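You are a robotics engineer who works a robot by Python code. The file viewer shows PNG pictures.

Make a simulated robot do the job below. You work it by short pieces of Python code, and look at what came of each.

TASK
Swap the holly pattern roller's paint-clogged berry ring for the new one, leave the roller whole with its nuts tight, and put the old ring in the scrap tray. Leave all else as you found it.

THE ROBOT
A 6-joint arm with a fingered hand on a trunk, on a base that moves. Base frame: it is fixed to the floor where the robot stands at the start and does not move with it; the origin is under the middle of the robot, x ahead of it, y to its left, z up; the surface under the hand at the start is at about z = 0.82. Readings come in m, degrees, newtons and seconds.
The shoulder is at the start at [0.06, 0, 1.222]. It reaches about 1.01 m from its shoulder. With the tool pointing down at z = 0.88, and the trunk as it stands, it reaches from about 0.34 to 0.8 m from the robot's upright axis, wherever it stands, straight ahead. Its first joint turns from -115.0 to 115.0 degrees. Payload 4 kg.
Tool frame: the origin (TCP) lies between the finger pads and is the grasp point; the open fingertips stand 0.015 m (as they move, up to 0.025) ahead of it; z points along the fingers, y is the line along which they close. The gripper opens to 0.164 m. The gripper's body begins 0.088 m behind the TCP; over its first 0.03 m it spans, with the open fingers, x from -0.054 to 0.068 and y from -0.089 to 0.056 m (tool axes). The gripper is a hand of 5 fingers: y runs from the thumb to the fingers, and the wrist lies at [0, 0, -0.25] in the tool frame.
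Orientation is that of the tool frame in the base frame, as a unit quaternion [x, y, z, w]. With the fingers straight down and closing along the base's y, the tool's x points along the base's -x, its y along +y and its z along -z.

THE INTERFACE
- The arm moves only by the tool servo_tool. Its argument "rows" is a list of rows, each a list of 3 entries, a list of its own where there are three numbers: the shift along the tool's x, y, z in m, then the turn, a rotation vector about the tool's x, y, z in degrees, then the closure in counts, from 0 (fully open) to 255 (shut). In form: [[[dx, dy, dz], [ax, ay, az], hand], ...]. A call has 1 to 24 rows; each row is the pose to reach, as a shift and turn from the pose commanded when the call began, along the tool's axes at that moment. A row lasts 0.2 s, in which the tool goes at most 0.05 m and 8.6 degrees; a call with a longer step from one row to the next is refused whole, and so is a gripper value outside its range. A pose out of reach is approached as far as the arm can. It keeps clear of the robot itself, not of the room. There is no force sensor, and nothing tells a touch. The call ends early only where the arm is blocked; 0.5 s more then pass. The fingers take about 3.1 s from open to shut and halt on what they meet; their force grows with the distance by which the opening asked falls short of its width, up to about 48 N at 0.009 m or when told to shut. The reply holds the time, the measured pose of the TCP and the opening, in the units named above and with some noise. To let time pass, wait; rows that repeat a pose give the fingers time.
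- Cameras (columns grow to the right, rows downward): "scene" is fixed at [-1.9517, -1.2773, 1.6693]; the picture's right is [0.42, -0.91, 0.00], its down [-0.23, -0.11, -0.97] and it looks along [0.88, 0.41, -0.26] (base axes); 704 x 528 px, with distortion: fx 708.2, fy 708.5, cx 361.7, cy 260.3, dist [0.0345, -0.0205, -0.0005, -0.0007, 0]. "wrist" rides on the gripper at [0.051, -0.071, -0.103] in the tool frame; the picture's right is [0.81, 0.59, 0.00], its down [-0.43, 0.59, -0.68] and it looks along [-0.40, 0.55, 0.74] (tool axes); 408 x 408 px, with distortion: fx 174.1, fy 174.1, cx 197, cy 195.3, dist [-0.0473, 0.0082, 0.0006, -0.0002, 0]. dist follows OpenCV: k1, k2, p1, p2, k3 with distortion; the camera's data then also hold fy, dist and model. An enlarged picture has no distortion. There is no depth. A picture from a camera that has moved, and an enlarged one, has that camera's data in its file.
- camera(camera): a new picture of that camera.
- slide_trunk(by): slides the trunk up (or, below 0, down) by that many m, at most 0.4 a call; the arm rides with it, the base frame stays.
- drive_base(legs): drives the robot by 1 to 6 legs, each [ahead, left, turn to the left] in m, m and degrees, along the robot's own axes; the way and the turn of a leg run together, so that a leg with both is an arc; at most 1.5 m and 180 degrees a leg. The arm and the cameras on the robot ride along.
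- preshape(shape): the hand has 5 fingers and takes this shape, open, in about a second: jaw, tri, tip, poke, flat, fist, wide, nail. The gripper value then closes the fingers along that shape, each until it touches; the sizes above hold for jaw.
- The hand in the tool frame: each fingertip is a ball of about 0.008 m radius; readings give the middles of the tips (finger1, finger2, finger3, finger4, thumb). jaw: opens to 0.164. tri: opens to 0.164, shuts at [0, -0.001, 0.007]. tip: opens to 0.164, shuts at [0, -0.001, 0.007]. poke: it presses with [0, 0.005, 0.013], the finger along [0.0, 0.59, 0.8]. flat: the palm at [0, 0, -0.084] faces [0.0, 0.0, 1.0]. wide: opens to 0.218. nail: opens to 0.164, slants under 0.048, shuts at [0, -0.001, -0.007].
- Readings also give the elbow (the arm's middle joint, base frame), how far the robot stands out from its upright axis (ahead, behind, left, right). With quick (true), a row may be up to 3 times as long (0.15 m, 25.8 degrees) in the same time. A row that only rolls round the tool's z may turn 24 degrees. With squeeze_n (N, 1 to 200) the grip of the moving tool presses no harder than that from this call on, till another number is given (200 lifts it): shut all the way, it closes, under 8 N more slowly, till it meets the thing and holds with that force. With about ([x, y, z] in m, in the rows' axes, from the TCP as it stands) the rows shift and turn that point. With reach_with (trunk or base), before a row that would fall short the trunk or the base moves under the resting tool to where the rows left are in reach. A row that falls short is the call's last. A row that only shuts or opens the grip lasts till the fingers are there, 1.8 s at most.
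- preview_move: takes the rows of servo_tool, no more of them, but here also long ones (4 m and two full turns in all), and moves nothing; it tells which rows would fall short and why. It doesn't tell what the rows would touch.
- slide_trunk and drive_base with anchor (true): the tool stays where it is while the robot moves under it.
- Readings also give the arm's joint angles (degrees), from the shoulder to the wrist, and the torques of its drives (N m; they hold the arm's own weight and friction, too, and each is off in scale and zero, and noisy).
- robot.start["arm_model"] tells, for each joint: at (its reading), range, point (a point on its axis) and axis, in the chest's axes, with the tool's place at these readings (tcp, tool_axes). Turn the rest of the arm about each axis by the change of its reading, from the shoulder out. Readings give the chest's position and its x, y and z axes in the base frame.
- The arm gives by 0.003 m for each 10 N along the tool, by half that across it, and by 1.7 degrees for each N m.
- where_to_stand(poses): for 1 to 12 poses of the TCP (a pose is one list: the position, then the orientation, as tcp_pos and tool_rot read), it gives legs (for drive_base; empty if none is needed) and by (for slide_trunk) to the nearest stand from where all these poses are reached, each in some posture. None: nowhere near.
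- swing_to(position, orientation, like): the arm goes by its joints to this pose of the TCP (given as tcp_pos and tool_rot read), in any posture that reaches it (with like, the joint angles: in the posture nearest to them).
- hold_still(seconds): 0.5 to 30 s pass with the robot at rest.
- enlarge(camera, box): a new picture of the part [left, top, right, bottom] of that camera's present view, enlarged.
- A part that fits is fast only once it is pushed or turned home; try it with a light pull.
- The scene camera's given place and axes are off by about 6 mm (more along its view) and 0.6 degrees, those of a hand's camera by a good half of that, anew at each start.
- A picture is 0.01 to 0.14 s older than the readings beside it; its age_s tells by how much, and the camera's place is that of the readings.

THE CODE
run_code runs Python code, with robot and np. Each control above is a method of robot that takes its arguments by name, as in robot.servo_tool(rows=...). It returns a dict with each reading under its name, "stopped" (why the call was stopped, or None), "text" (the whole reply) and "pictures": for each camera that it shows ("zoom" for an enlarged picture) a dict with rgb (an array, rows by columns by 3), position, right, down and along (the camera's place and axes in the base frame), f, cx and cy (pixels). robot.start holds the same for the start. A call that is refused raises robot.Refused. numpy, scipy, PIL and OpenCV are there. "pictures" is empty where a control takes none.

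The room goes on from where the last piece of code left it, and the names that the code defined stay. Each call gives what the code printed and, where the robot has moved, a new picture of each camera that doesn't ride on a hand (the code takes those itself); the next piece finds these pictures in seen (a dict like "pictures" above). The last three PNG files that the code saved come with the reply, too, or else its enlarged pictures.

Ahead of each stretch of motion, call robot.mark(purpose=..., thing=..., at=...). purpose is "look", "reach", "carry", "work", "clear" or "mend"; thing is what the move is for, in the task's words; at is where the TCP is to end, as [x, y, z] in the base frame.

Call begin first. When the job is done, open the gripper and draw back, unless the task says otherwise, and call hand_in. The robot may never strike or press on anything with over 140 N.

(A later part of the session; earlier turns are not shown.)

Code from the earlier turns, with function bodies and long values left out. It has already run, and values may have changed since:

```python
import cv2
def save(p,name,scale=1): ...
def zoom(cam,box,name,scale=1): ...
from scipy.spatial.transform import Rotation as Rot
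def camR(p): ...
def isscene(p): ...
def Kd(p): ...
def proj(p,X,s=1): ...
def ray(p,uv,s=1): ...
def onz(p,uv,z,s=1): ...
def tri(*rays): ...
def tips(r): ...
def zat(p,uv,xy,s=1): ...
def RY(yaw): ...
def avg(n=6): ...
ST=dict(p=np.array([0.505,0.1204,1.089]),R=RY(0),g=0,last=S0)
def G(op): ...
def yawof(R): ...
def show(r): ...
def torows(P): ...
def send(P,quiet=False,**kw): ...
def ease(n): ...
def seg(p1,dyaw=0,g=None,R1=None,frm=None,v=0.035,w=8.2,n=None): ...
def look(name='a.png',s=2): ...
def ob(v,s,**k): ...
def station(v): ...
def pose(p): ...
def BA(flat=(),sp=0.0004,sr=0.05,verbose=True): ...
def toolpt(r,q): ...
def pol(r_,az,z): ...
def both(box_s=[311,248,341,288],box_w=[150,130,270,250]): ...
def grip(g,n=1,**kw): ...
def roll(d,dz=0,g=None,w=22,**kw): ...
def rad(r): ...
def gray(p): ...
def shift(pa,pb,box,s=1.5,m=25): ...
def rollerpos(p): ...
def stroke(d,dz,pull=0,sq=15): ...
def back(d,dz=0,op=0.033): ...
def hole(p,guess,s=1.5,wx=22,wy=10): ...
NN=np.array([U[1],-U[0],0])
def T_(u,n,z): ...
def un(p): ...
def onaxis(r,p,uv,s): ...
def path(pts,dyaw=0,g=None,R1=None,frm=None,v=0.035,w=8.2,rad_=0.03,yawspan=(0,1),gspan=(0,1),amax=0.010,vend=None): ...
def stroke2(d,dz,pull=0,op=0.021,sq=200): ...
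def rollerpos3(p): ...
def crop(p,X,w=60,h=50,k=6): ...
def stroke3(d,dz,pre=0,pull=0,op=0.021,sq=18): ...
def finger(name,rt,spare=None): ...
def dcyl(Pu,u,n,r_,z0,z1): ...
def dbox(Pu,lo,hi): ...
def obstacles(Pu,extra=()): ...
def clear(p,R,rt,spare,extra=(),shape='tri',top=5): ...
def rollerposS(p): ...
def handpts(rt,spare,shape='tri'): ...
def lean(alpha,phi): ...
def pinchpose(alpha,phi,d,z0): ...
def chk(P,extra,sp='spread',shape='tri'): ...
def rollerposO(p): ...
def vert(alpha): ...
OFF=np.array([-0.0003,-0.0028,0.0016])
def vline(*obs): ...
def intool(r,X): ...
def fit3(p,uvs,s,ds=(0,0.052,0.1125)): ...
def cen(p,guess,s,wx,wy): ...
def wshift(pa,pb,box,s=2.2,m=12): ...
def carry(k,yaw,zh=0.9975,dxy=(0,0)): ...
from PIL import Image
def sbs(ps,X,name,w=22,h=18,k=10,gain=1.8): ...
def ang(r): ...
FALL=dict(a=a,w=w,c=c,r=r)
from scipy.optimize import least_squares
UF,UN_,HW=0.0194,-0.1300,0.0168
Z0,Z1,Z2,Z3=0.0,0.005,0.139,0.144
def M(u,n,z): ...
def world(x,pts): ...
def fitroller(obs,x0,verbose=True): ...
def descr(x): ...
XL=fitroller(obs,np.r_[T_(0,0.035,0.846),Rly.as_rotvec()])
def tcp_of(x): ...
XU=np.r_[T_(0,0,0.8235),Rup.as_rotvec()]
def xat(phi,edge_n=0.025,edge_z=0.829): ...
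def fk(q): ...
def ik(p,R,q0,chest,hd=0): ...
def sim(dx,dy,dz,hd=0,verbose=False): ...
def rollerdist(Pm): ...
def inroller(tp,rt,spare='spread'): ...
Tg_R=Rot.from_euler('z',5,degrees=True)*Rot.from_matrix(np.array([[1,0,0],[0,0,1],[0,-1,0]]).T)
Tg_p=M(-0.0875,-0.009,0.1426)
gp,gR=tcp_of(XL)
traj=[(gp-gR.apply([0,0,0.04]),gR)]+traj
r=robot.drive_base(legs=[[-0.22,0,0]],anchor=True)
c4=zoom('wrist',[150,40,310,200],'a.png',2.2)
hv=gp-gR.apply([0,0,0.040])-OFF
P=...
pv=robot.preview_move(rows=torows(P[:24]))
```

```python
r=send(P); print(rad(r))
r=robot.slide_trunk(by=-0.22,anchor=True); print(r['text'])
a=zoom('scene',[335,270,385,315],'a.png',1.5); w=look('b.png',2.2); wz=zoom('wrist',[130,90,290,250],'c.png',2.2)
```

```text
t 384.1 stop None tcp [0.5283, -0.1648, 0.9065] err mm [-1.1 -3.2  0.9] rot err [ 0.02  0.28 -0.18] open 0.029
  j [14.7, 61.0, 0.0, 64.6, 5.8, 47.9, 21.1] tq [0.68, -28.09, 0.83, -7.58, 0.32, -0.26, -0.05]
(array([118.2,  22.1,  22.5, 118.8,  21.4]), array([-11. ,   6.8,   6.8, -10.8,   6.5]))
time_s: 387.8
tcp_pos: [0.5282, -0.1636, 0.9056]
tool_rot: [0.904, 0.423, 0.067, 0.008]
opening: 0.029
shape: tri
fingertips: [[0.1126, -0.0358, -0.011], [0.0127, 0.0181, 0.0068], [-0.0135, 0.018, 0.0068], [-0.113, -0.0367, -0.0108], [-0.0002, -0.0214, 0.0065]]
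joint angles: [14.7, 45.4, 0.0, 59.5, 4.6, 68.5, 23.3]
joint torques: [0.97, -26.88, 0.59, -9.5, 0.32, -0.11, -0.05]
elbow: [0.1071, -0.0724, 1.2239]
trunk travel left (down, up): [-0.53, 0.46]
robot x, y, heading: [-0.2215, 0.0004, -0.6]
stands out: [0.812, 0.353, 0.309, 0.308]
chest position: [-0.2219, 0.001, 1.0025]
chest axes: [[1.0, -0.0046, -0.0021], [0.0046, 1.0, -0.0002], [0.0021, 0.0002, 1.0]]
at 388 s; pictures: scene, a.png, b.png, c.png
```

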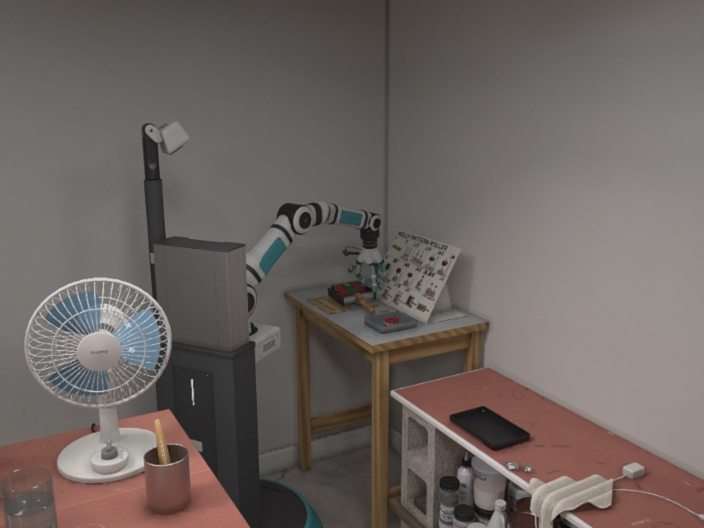

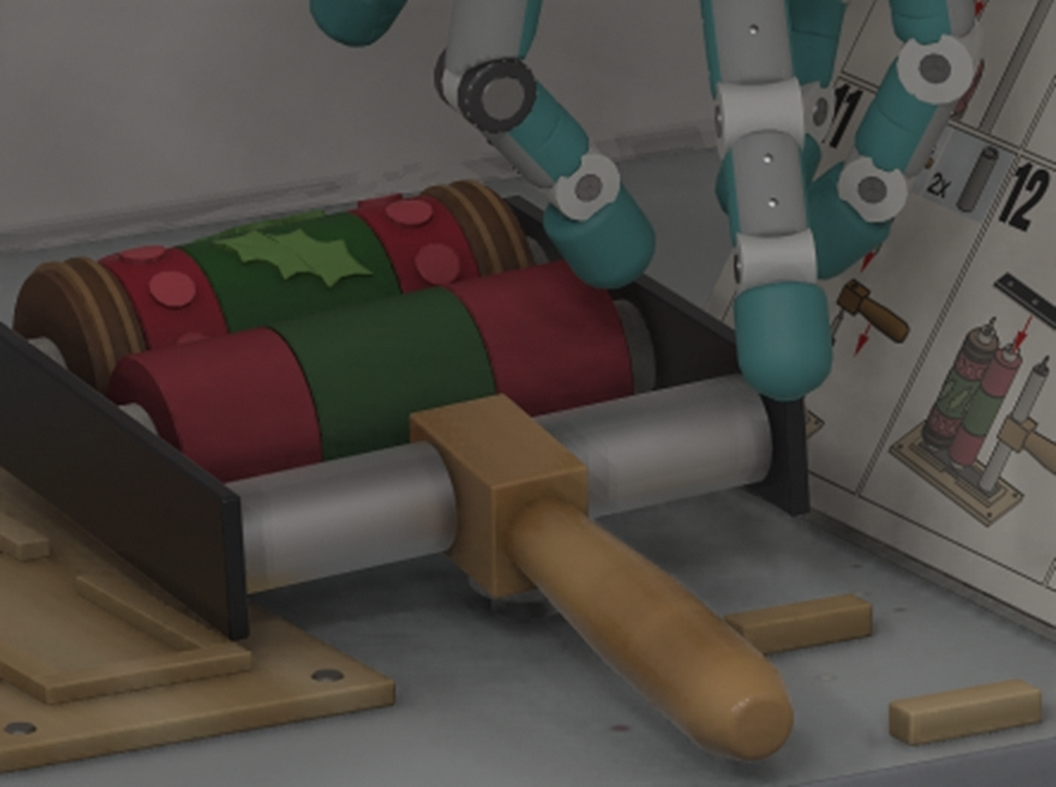

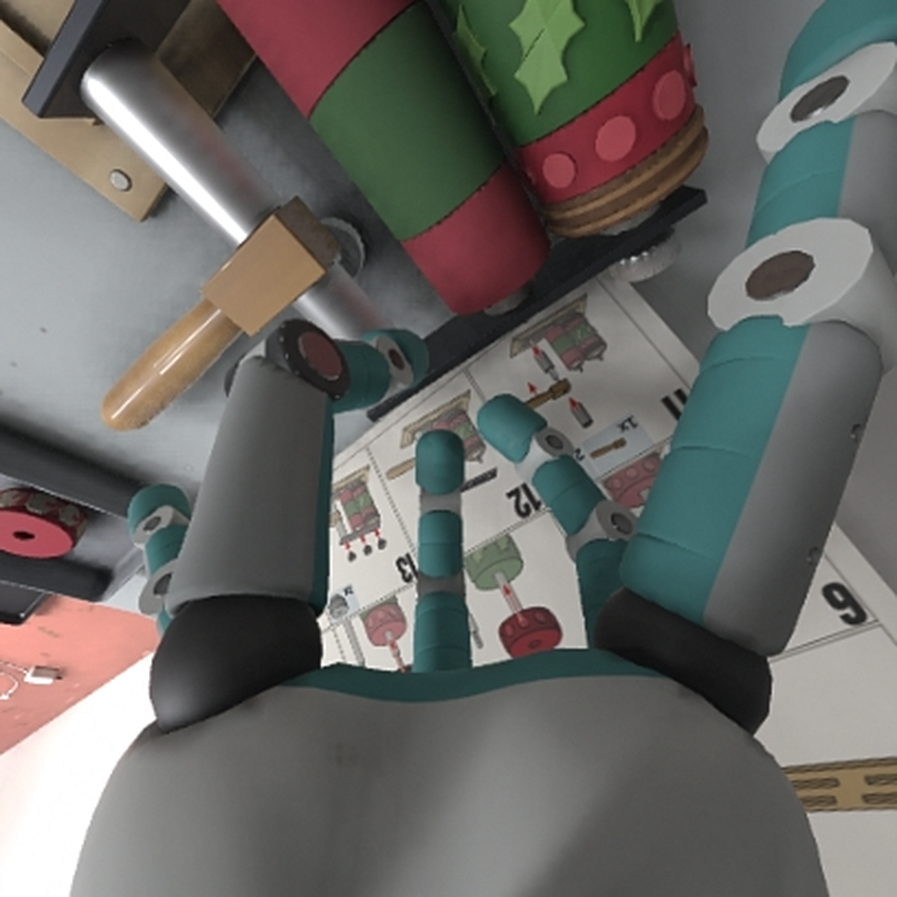

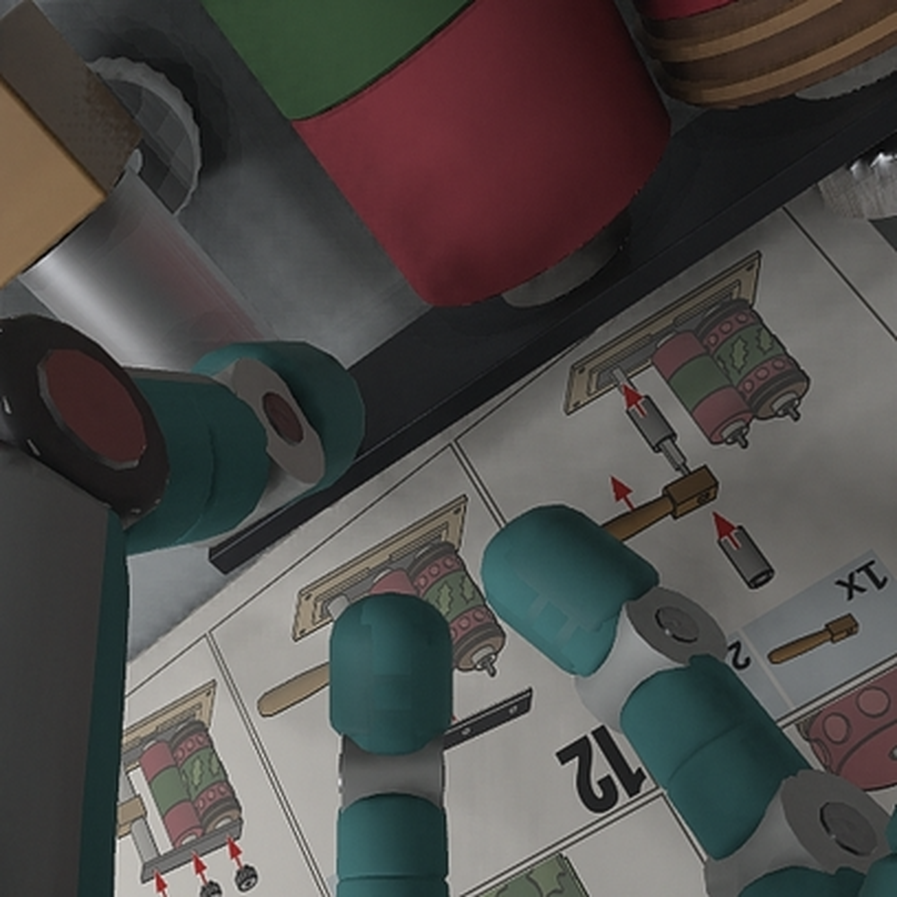

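```python
def edges():
    E=[]
    for za,zb in ((Z0,Z1),(Z2,Z3)):
        for z in (za,zb):
            c=[(UF,-HW,z),(UF,HW,z),(UN_,HW,z),(UN_,-HW,z)]; E+=[[c[i],c[(i+1)%4]] for i in range(4)]
        E+=[[(u_,n_,za),(u_,n_,zb)] for u_ in (UF,UN_) for n_ in (-HW,HW)]
    for u_,r_,z in [(-0.052,0.023,0.1275),(-0.052,0.023,0.016),(-0.112,0.0125,0.139),(-0.112,0.0125,0.005),(0,0.0265,0.1285),(-0.052,0.012,0.139)]:
        E.append([(u_+r_*np.cos(t),r_*np.sin(t),z) for t in np.linspace(0,2*np.pi,37)])
    return E
def overlay(p_,x,s,name,gain=1.5,extra=()):
    im=cv2.resize(np.clip(np.asarray(p_['rgb']).astype(float)*gain,0,255).astype(np.uint8),None,fx=s,fy=s,interpolation=cv2.INTER_CUBIC)
    for e in edges():
        e=np.array(e,float)
        if len(e)==2: e=np.linspace(e[0],e[1],12)
        uv=proj(p_,world(x,e*[1,-1,1]),s); 
        if np.abs(uv).max()<5000: cv2.polylines(im,[np.round(uv*16).astype(np.int32)],False,(255,255,0),1,cv2.LINE_AA,4)
    for X in extra:
        u=proj(p_,X,s)[0]; cv2.circle(im,(int(u[0]),int(u[1])),3,(0,255,255),-1)
    Image.fromarray(im).save(name)
wa=zoom('wrist',[270,50,350,130],'a.png',2.2); wb2=zoom('wrist',[0,0,80,80],'b.png',2.2); overlay(wz,XL,2.2,'c.png')
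```

```text
at 388 s; pictures: a.png, b.png, c.png
```

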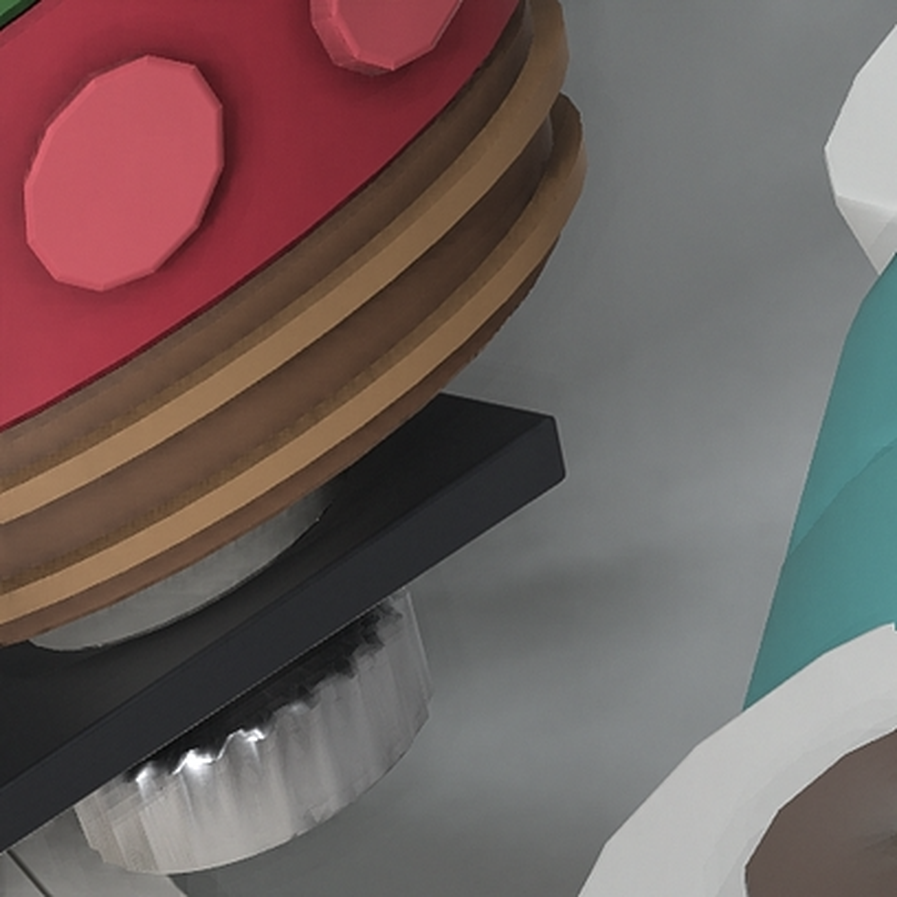

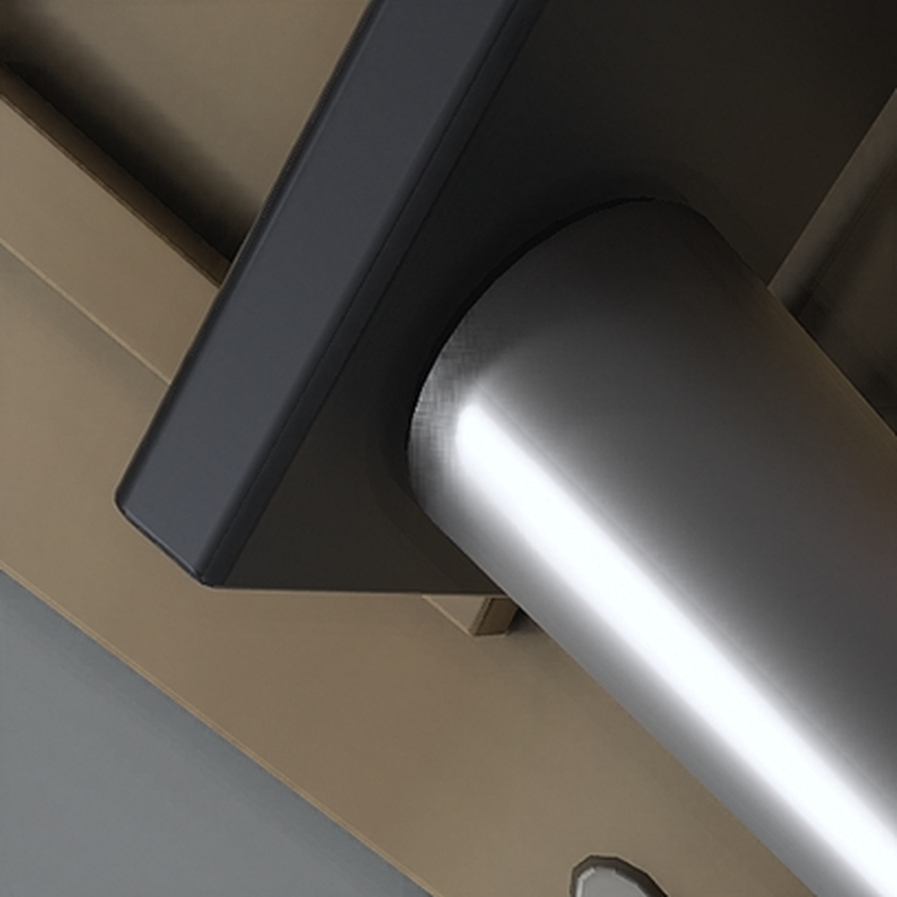

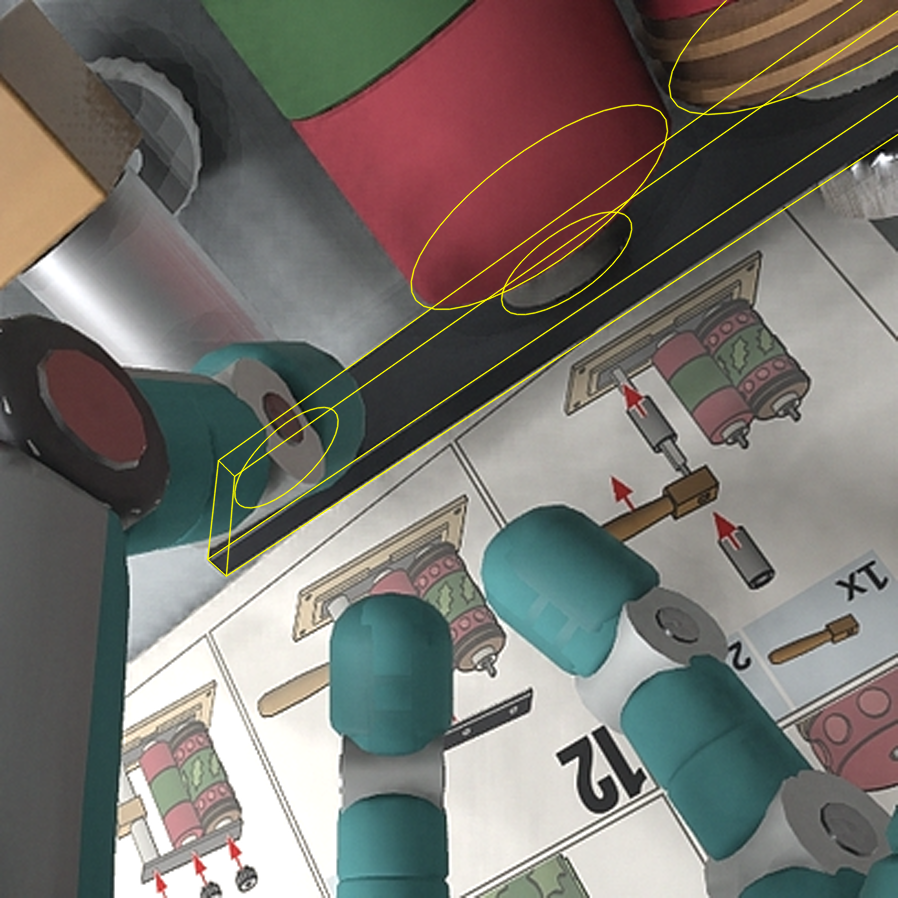

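```python
obs2=[(wa,2.2,(UF,-HW,Z2),(554,415)),(wa,2.2,(UF,-HW,Z3),(567,476)),(wz,2.2,(UN_,-HW,Z2),(208,554)),(wz,2.2,(UN_,-HW,Z3),(224,575)),(wb2,2.2,(UN_,-HW,Z0),(112,503)),(wb2,2.2,(UN_,-HW,Z1),(207,588))]
def fit_t(obs,x0):
    def f(t):
        x=np.r_[x0[:3]+t,x0[3:]]; o=[]
        for p_,s,m,uv in obs:
            X=world(x,M(*m))[0]; d=np.linalg.norm(X-np.array(p_['position'])); o.append((proj(p_,X,s)[0]-uv)*d/(p_['f']*s)*1000)
        return np.concatenate(o)
    o=least_squares(f,np.zeros(3),x_scale=0.001); print('shift mm',np.round(o.x*1000,1),'res',np.round(o.fun,1)); return np.r_[x0[:3]+o.x,x0[3:]]
XL2=fit_t(obs2,XL)
rr=robot.camera(camera='wrist'); 
def handin(x,r):
    Rr=Rot.from_rotvec(x[3:6]); t=Rr.inv().apply(np.array(r['tcp_pos'])-x[:3])*[1,-1,1]
    return np.round(t*1000,1),np.round((Rr.inv()*Rot.from_quat(r['tool_rot'])*Tg_R.inv()).as_rotvec(degrees=True),1)
print(handin(XL2,r))
gp2,gR2=tcp_of(XL2); d=gp2-np.array(r['tcp_pos']); print(np.round(gR.inv().apply(d)*1000,1))
q=ST['p']+d; ax=gR.apply([0,0,1])
P=path([q-ax*0.024,q],v=0.009,rad_=0.005,amax=0.004)
r=send(P); print(rad(r),handin(XL2,r))
a=zoom('scene',[345,275,385,310],'a.png',1.5); w=look('b.png',2.2); wz=zoom('wrist',[130,90,290,250],'c.png',2.2)
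```

```text
shift mm [ 0.7 -0.5 -1.5] res [-0.4  0.5 -0.4  1.1  0.4  0.4  0.9 -0.4 -0.6 -1.2  0.5 -0.1]
(array([-90.9, -48.8, 140.6]), array([ 0.2, -0.2, -0.2]))
[-0.  2. 40.]
t 389.5 stop None tcp [0.5352, -0.1635, 0.8685] err mm [-1.  -2.2  2.3] rot err [ 0.12  0.32 -0.02] open 0.029
  j [14.5, 48.4, 0.0, 60.1, 4.7, 65.0, 23.2] tq [0.99, -26.15, 0.79, -8.89, 0.36, -0.27, -0.14]
(array([118.2,  22.1,  22.5, 118.8,  21.4]), array([-11. ,   6.8,   6.8, -10.8,   6.5])) (array([-87.5, -11.3, 143.1]), array([ 0.3, -0. , -0.1]))
at 389 s; pictures: scene, a.png, b.png, c.png
```

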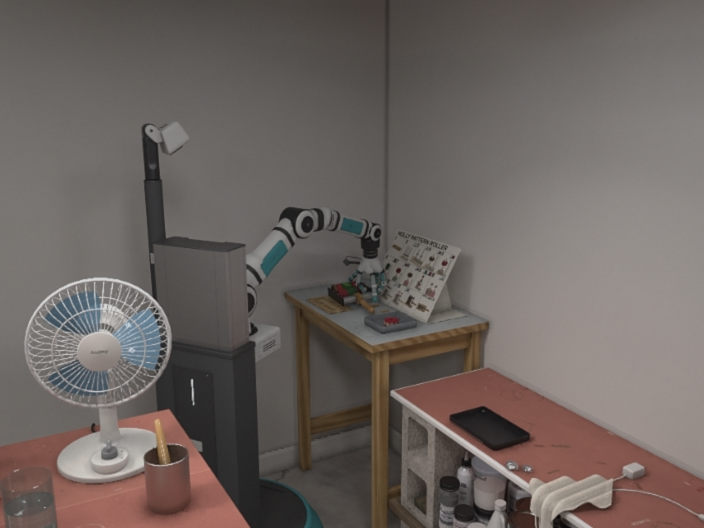

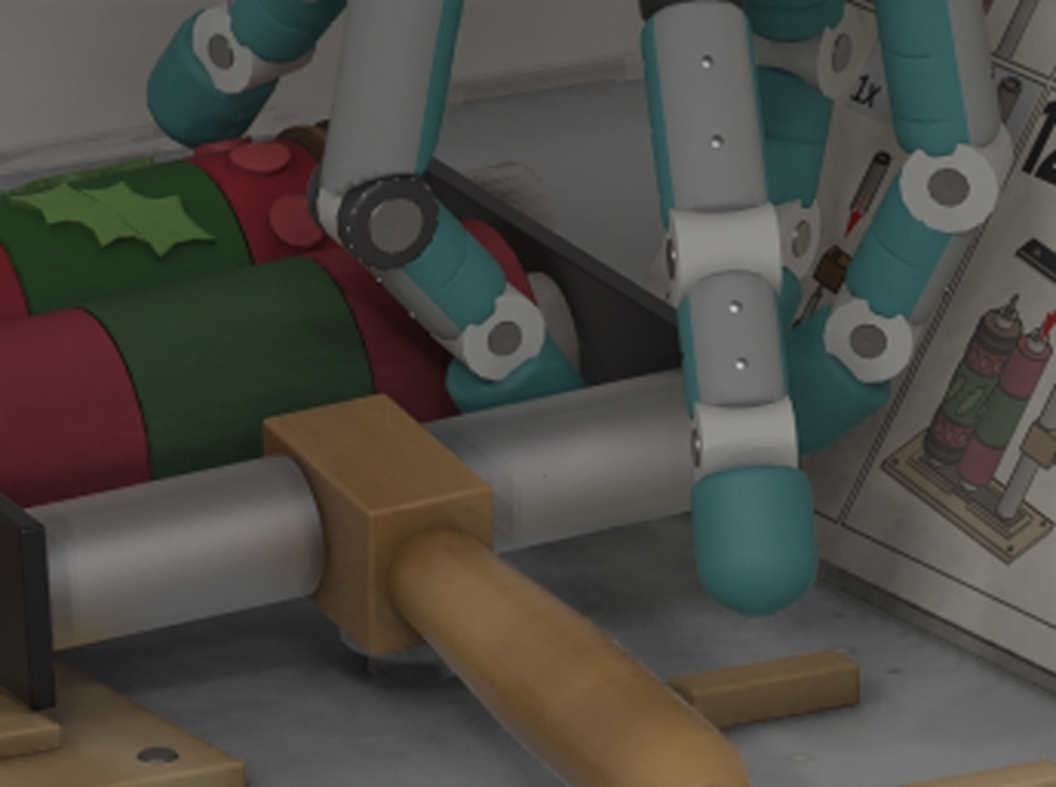

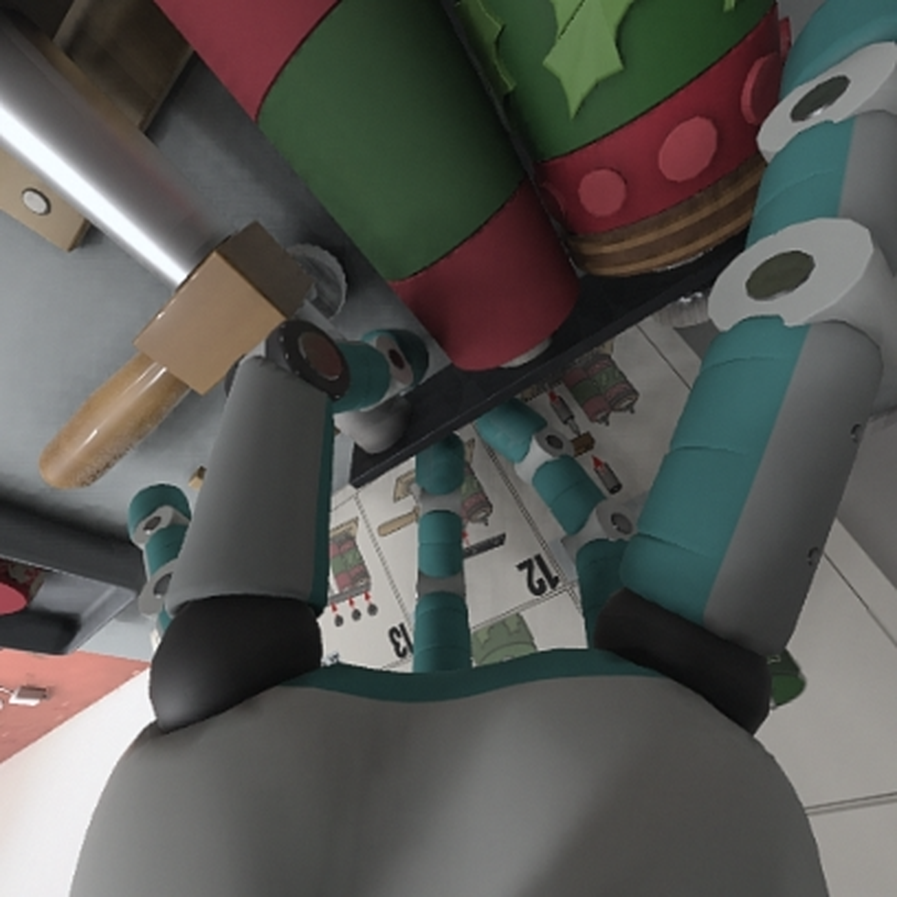

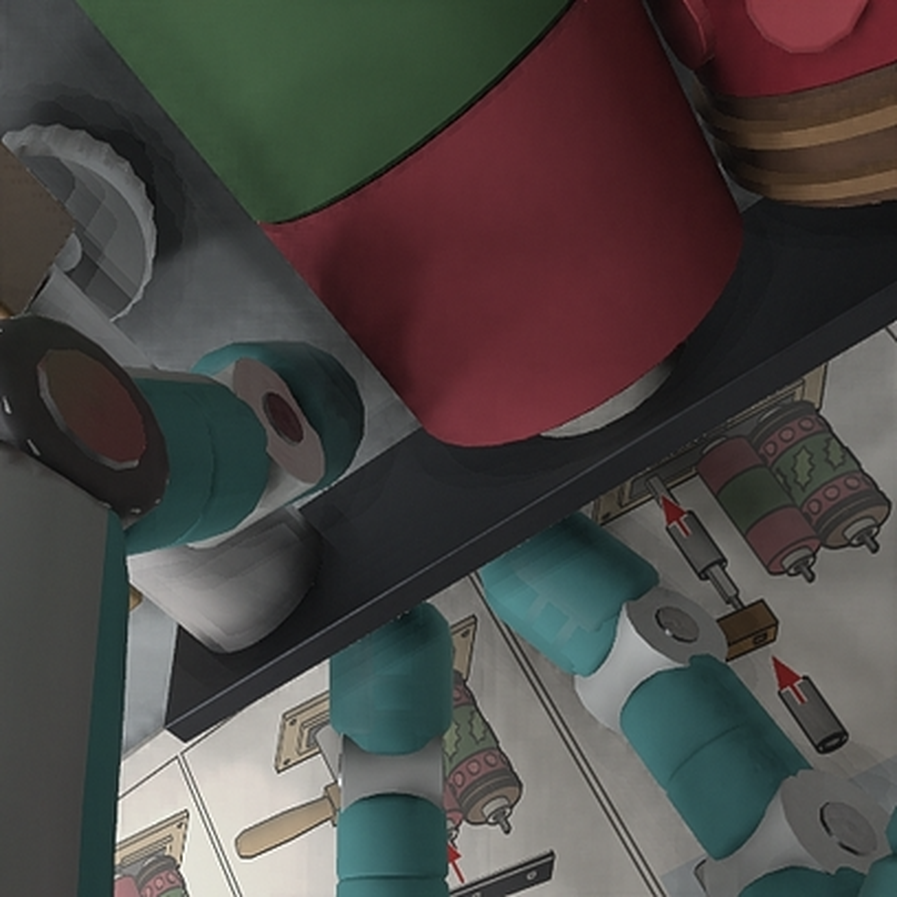

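```python
XL3=fit_t([(wz,2.2,(UN_,-HW,Z2),(164,727)),(wz,2.2,(UN_,-HW,Z3),(185,742)),(a,1.5,(UN_,-HW,Z0),(22,530)),(a,1.5,(UN_,HW,Z0),(35,708))],XL2); print(handin(XL3,r))
q=ST['p']+ax*0.003
P=[(q-ax*0.001,ST['R'],ST['g']),(q,ST['R'],ST['g']),(q,ST['R'],255)]
r=send(P,squeeze_n=24); print(r['fingertips'],handin(XL3,r))
a=zoom('scene',[325,270,385,315],'a.png',1.5); w=look('b.png',2.2); wz=zoom('wrist',[130,90,290,250],'c.png',2.2); PIN=dict(r=r,a=a,w=w,wz=wz)
```

```text
shift mm [-0.6 -0.2  1.6] res [-0.   0.1  0.3  0.4 -0.2 -0.2 -0.3  0.7]
(array([-87. ,  -9.7, 143.3]), array([ 0.3, -0. , -0.1]))
t 391.8 stop None tcp [0.535, -0.164, 0.8652] err mm [-1.6 -2.9  2. ] rot err [ 0.18 -0.04 -0.29] open 0.0001
  j [14.5, 48.4, 0.0, 60.3, 5.0, 64.4, 23.1] tq [1.35, -24.64, 0.86, -6.93, 0.03, 0.26, -0.18]
[[0.1116, -0.0356, -0.0088], [0.0043, 0.0052, 0.0056], [-0.0039, 0.0042, 0.0068], [-0.1054, -0.0347, -0.004], [0.0004, -0.0056, 0.0049]] (array([-87.6,  -6.4, 143.3]), array([ 0.1, -0.3,  0.1]))
at 393 s; pictures: scene, a.png, b.png, c.png
```

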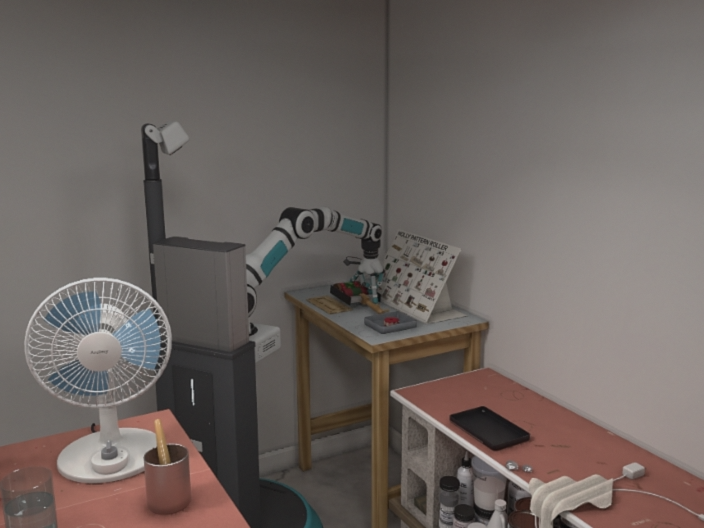

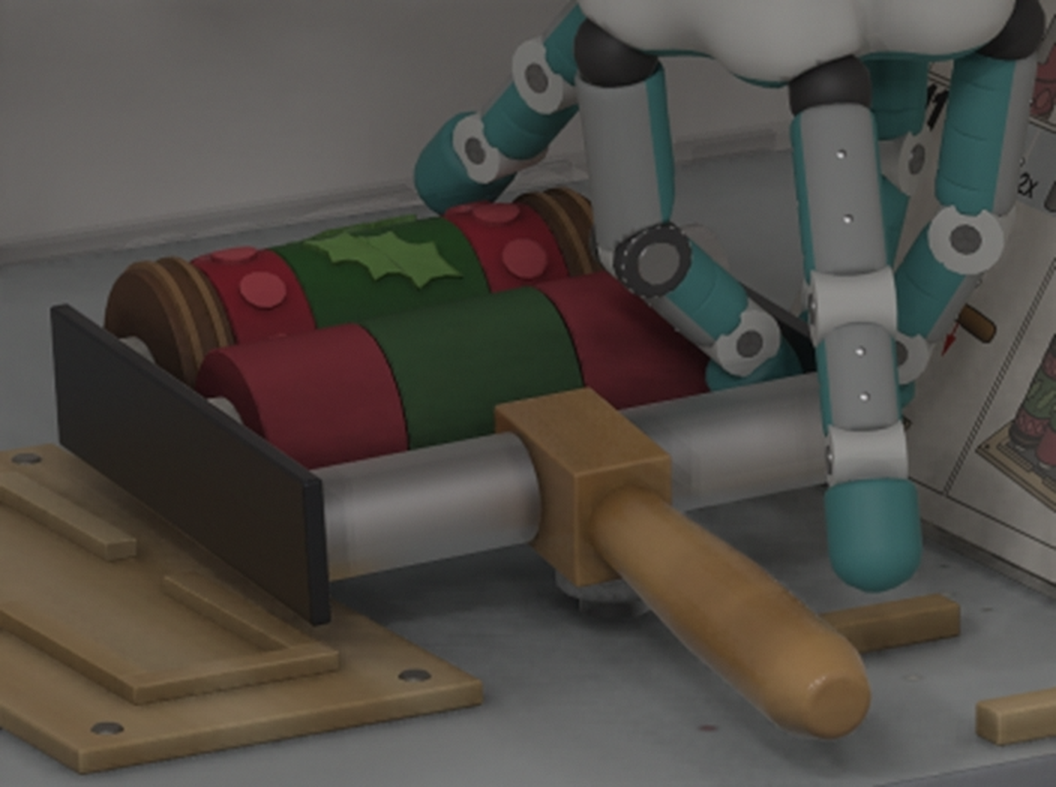

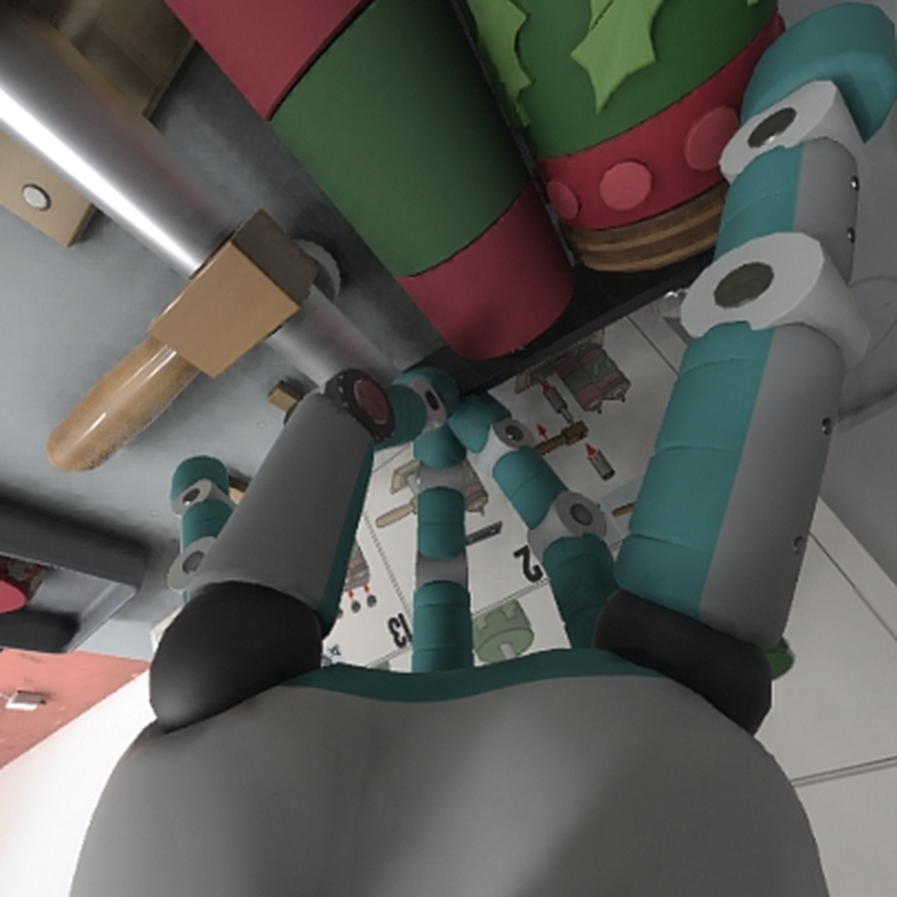

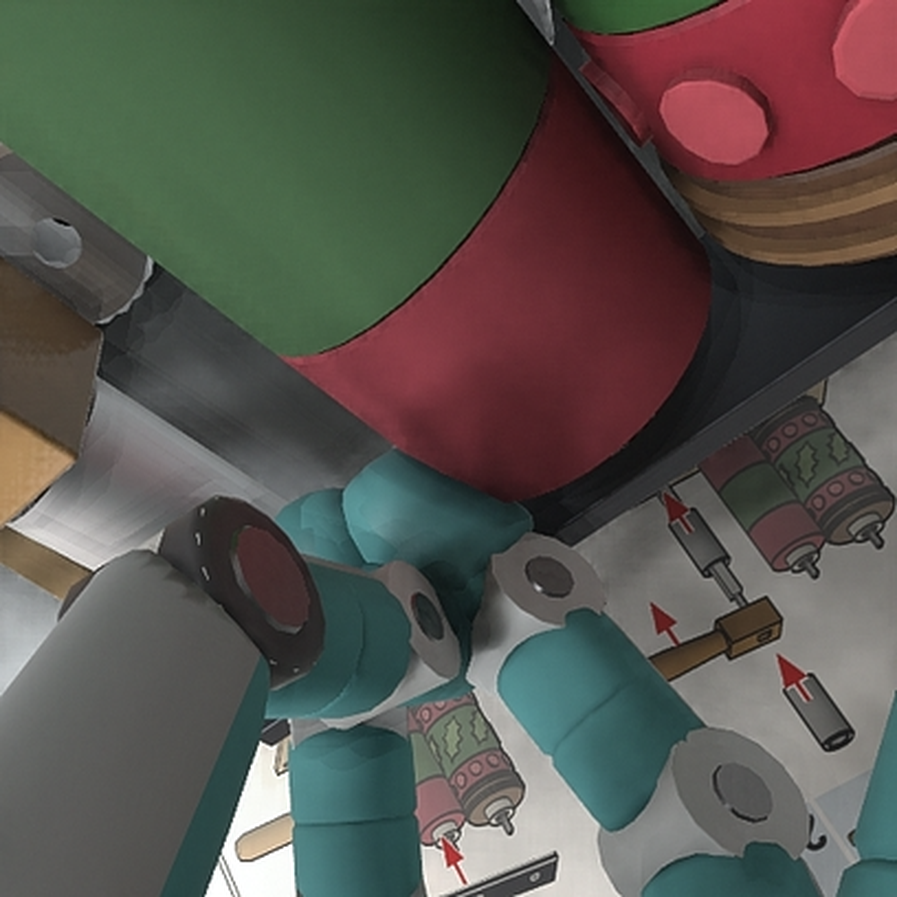

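```python
rr=robot.camera(camera='wrist'); print(rr['text']); w=rr['pictures']['wrist']; save(w,'b.png',2.2)
a=zoom('scene',[325,270,385,315],'a.png',1.5); wz=zoom('wrist',[150,140,250,240],'c.png',2.2)
```

```text
taken
at 396 s; pictures: b.png, a.png, c.png
```

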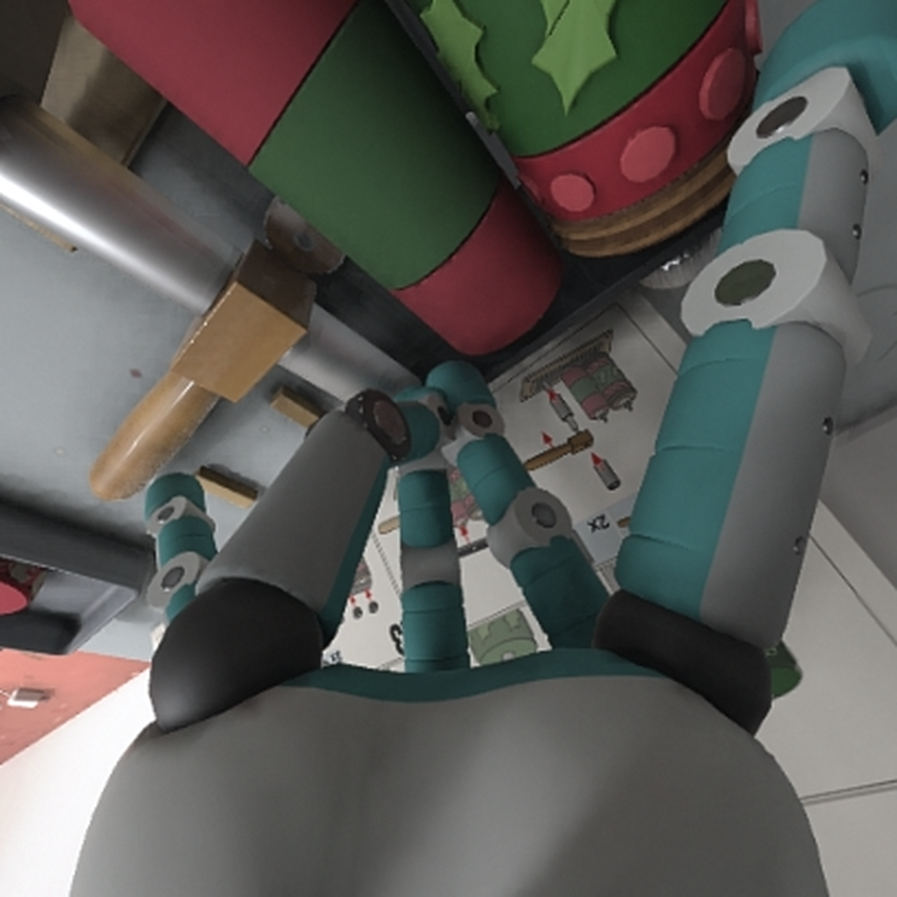

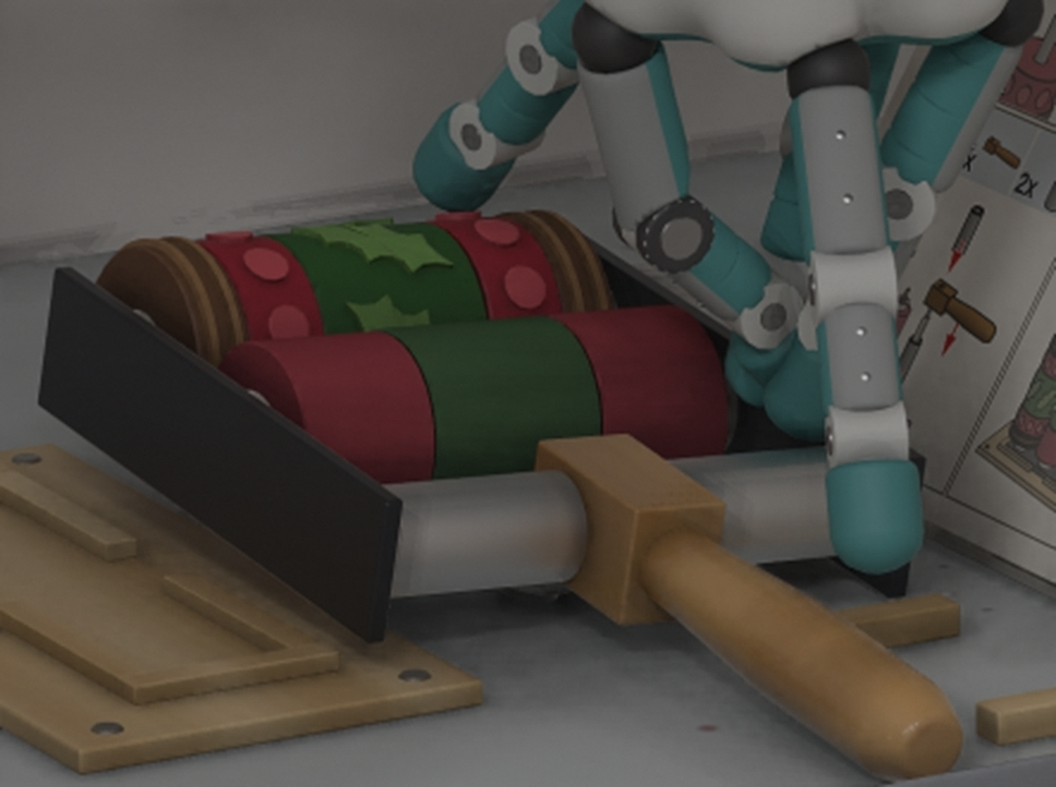

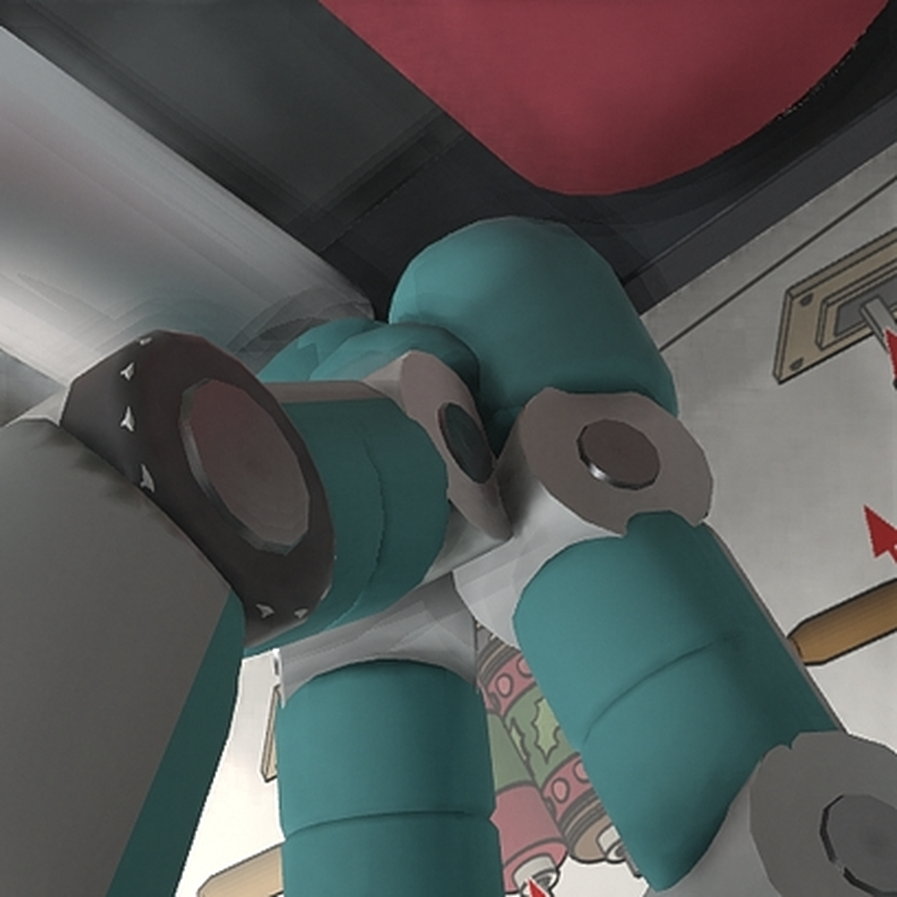

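```python
q=ST['p'].copy()
P=[(q+[0,0,dz],ST['R'],g_) for dz,g_ in [(0.003,G(0.004)),(0.007,G(0.006)),(0.012,G(0.008)),(0.018,G(0.010)),(0.024,G(0.014)),(0.030,G(0.02)),(0.036,G(0.026)),(0.040,G(0.028))]]
r=send(P,squeeze_n=4); print(r['fingertips'])
a=zoom('scene',[325,270,385,315],'a.png',1.5); w=look('b.png',2.2); wz=zoom('wrist',[130,90,290,250],'c.png',2.2)
```

```text
t 398.0 stop None tcp [0.5355, -0.1636, 0.9046] err mm [-1.1 -2.5  1.4] rot err [ 0.12  0.32 -0.02] open 0.0285
  j [14.5, 47.0, 0.0, 57.2, 4.6, 69.2, 23.6] tq [0.87, -25.89, 0.84, -9.26, 0.4, -0.2, -0.09]
[[0.1132, -0.0355, -0.0112], [0.0129, 0.0168, 0.0057], [-0.0135, 0.0166, 0.006], [-0.1124, -0.0367, -0.0106], [-0.0002, -0.0225, 0.0061]]
at 398 s; pictures: scene, a.png, b.png, c.png
```

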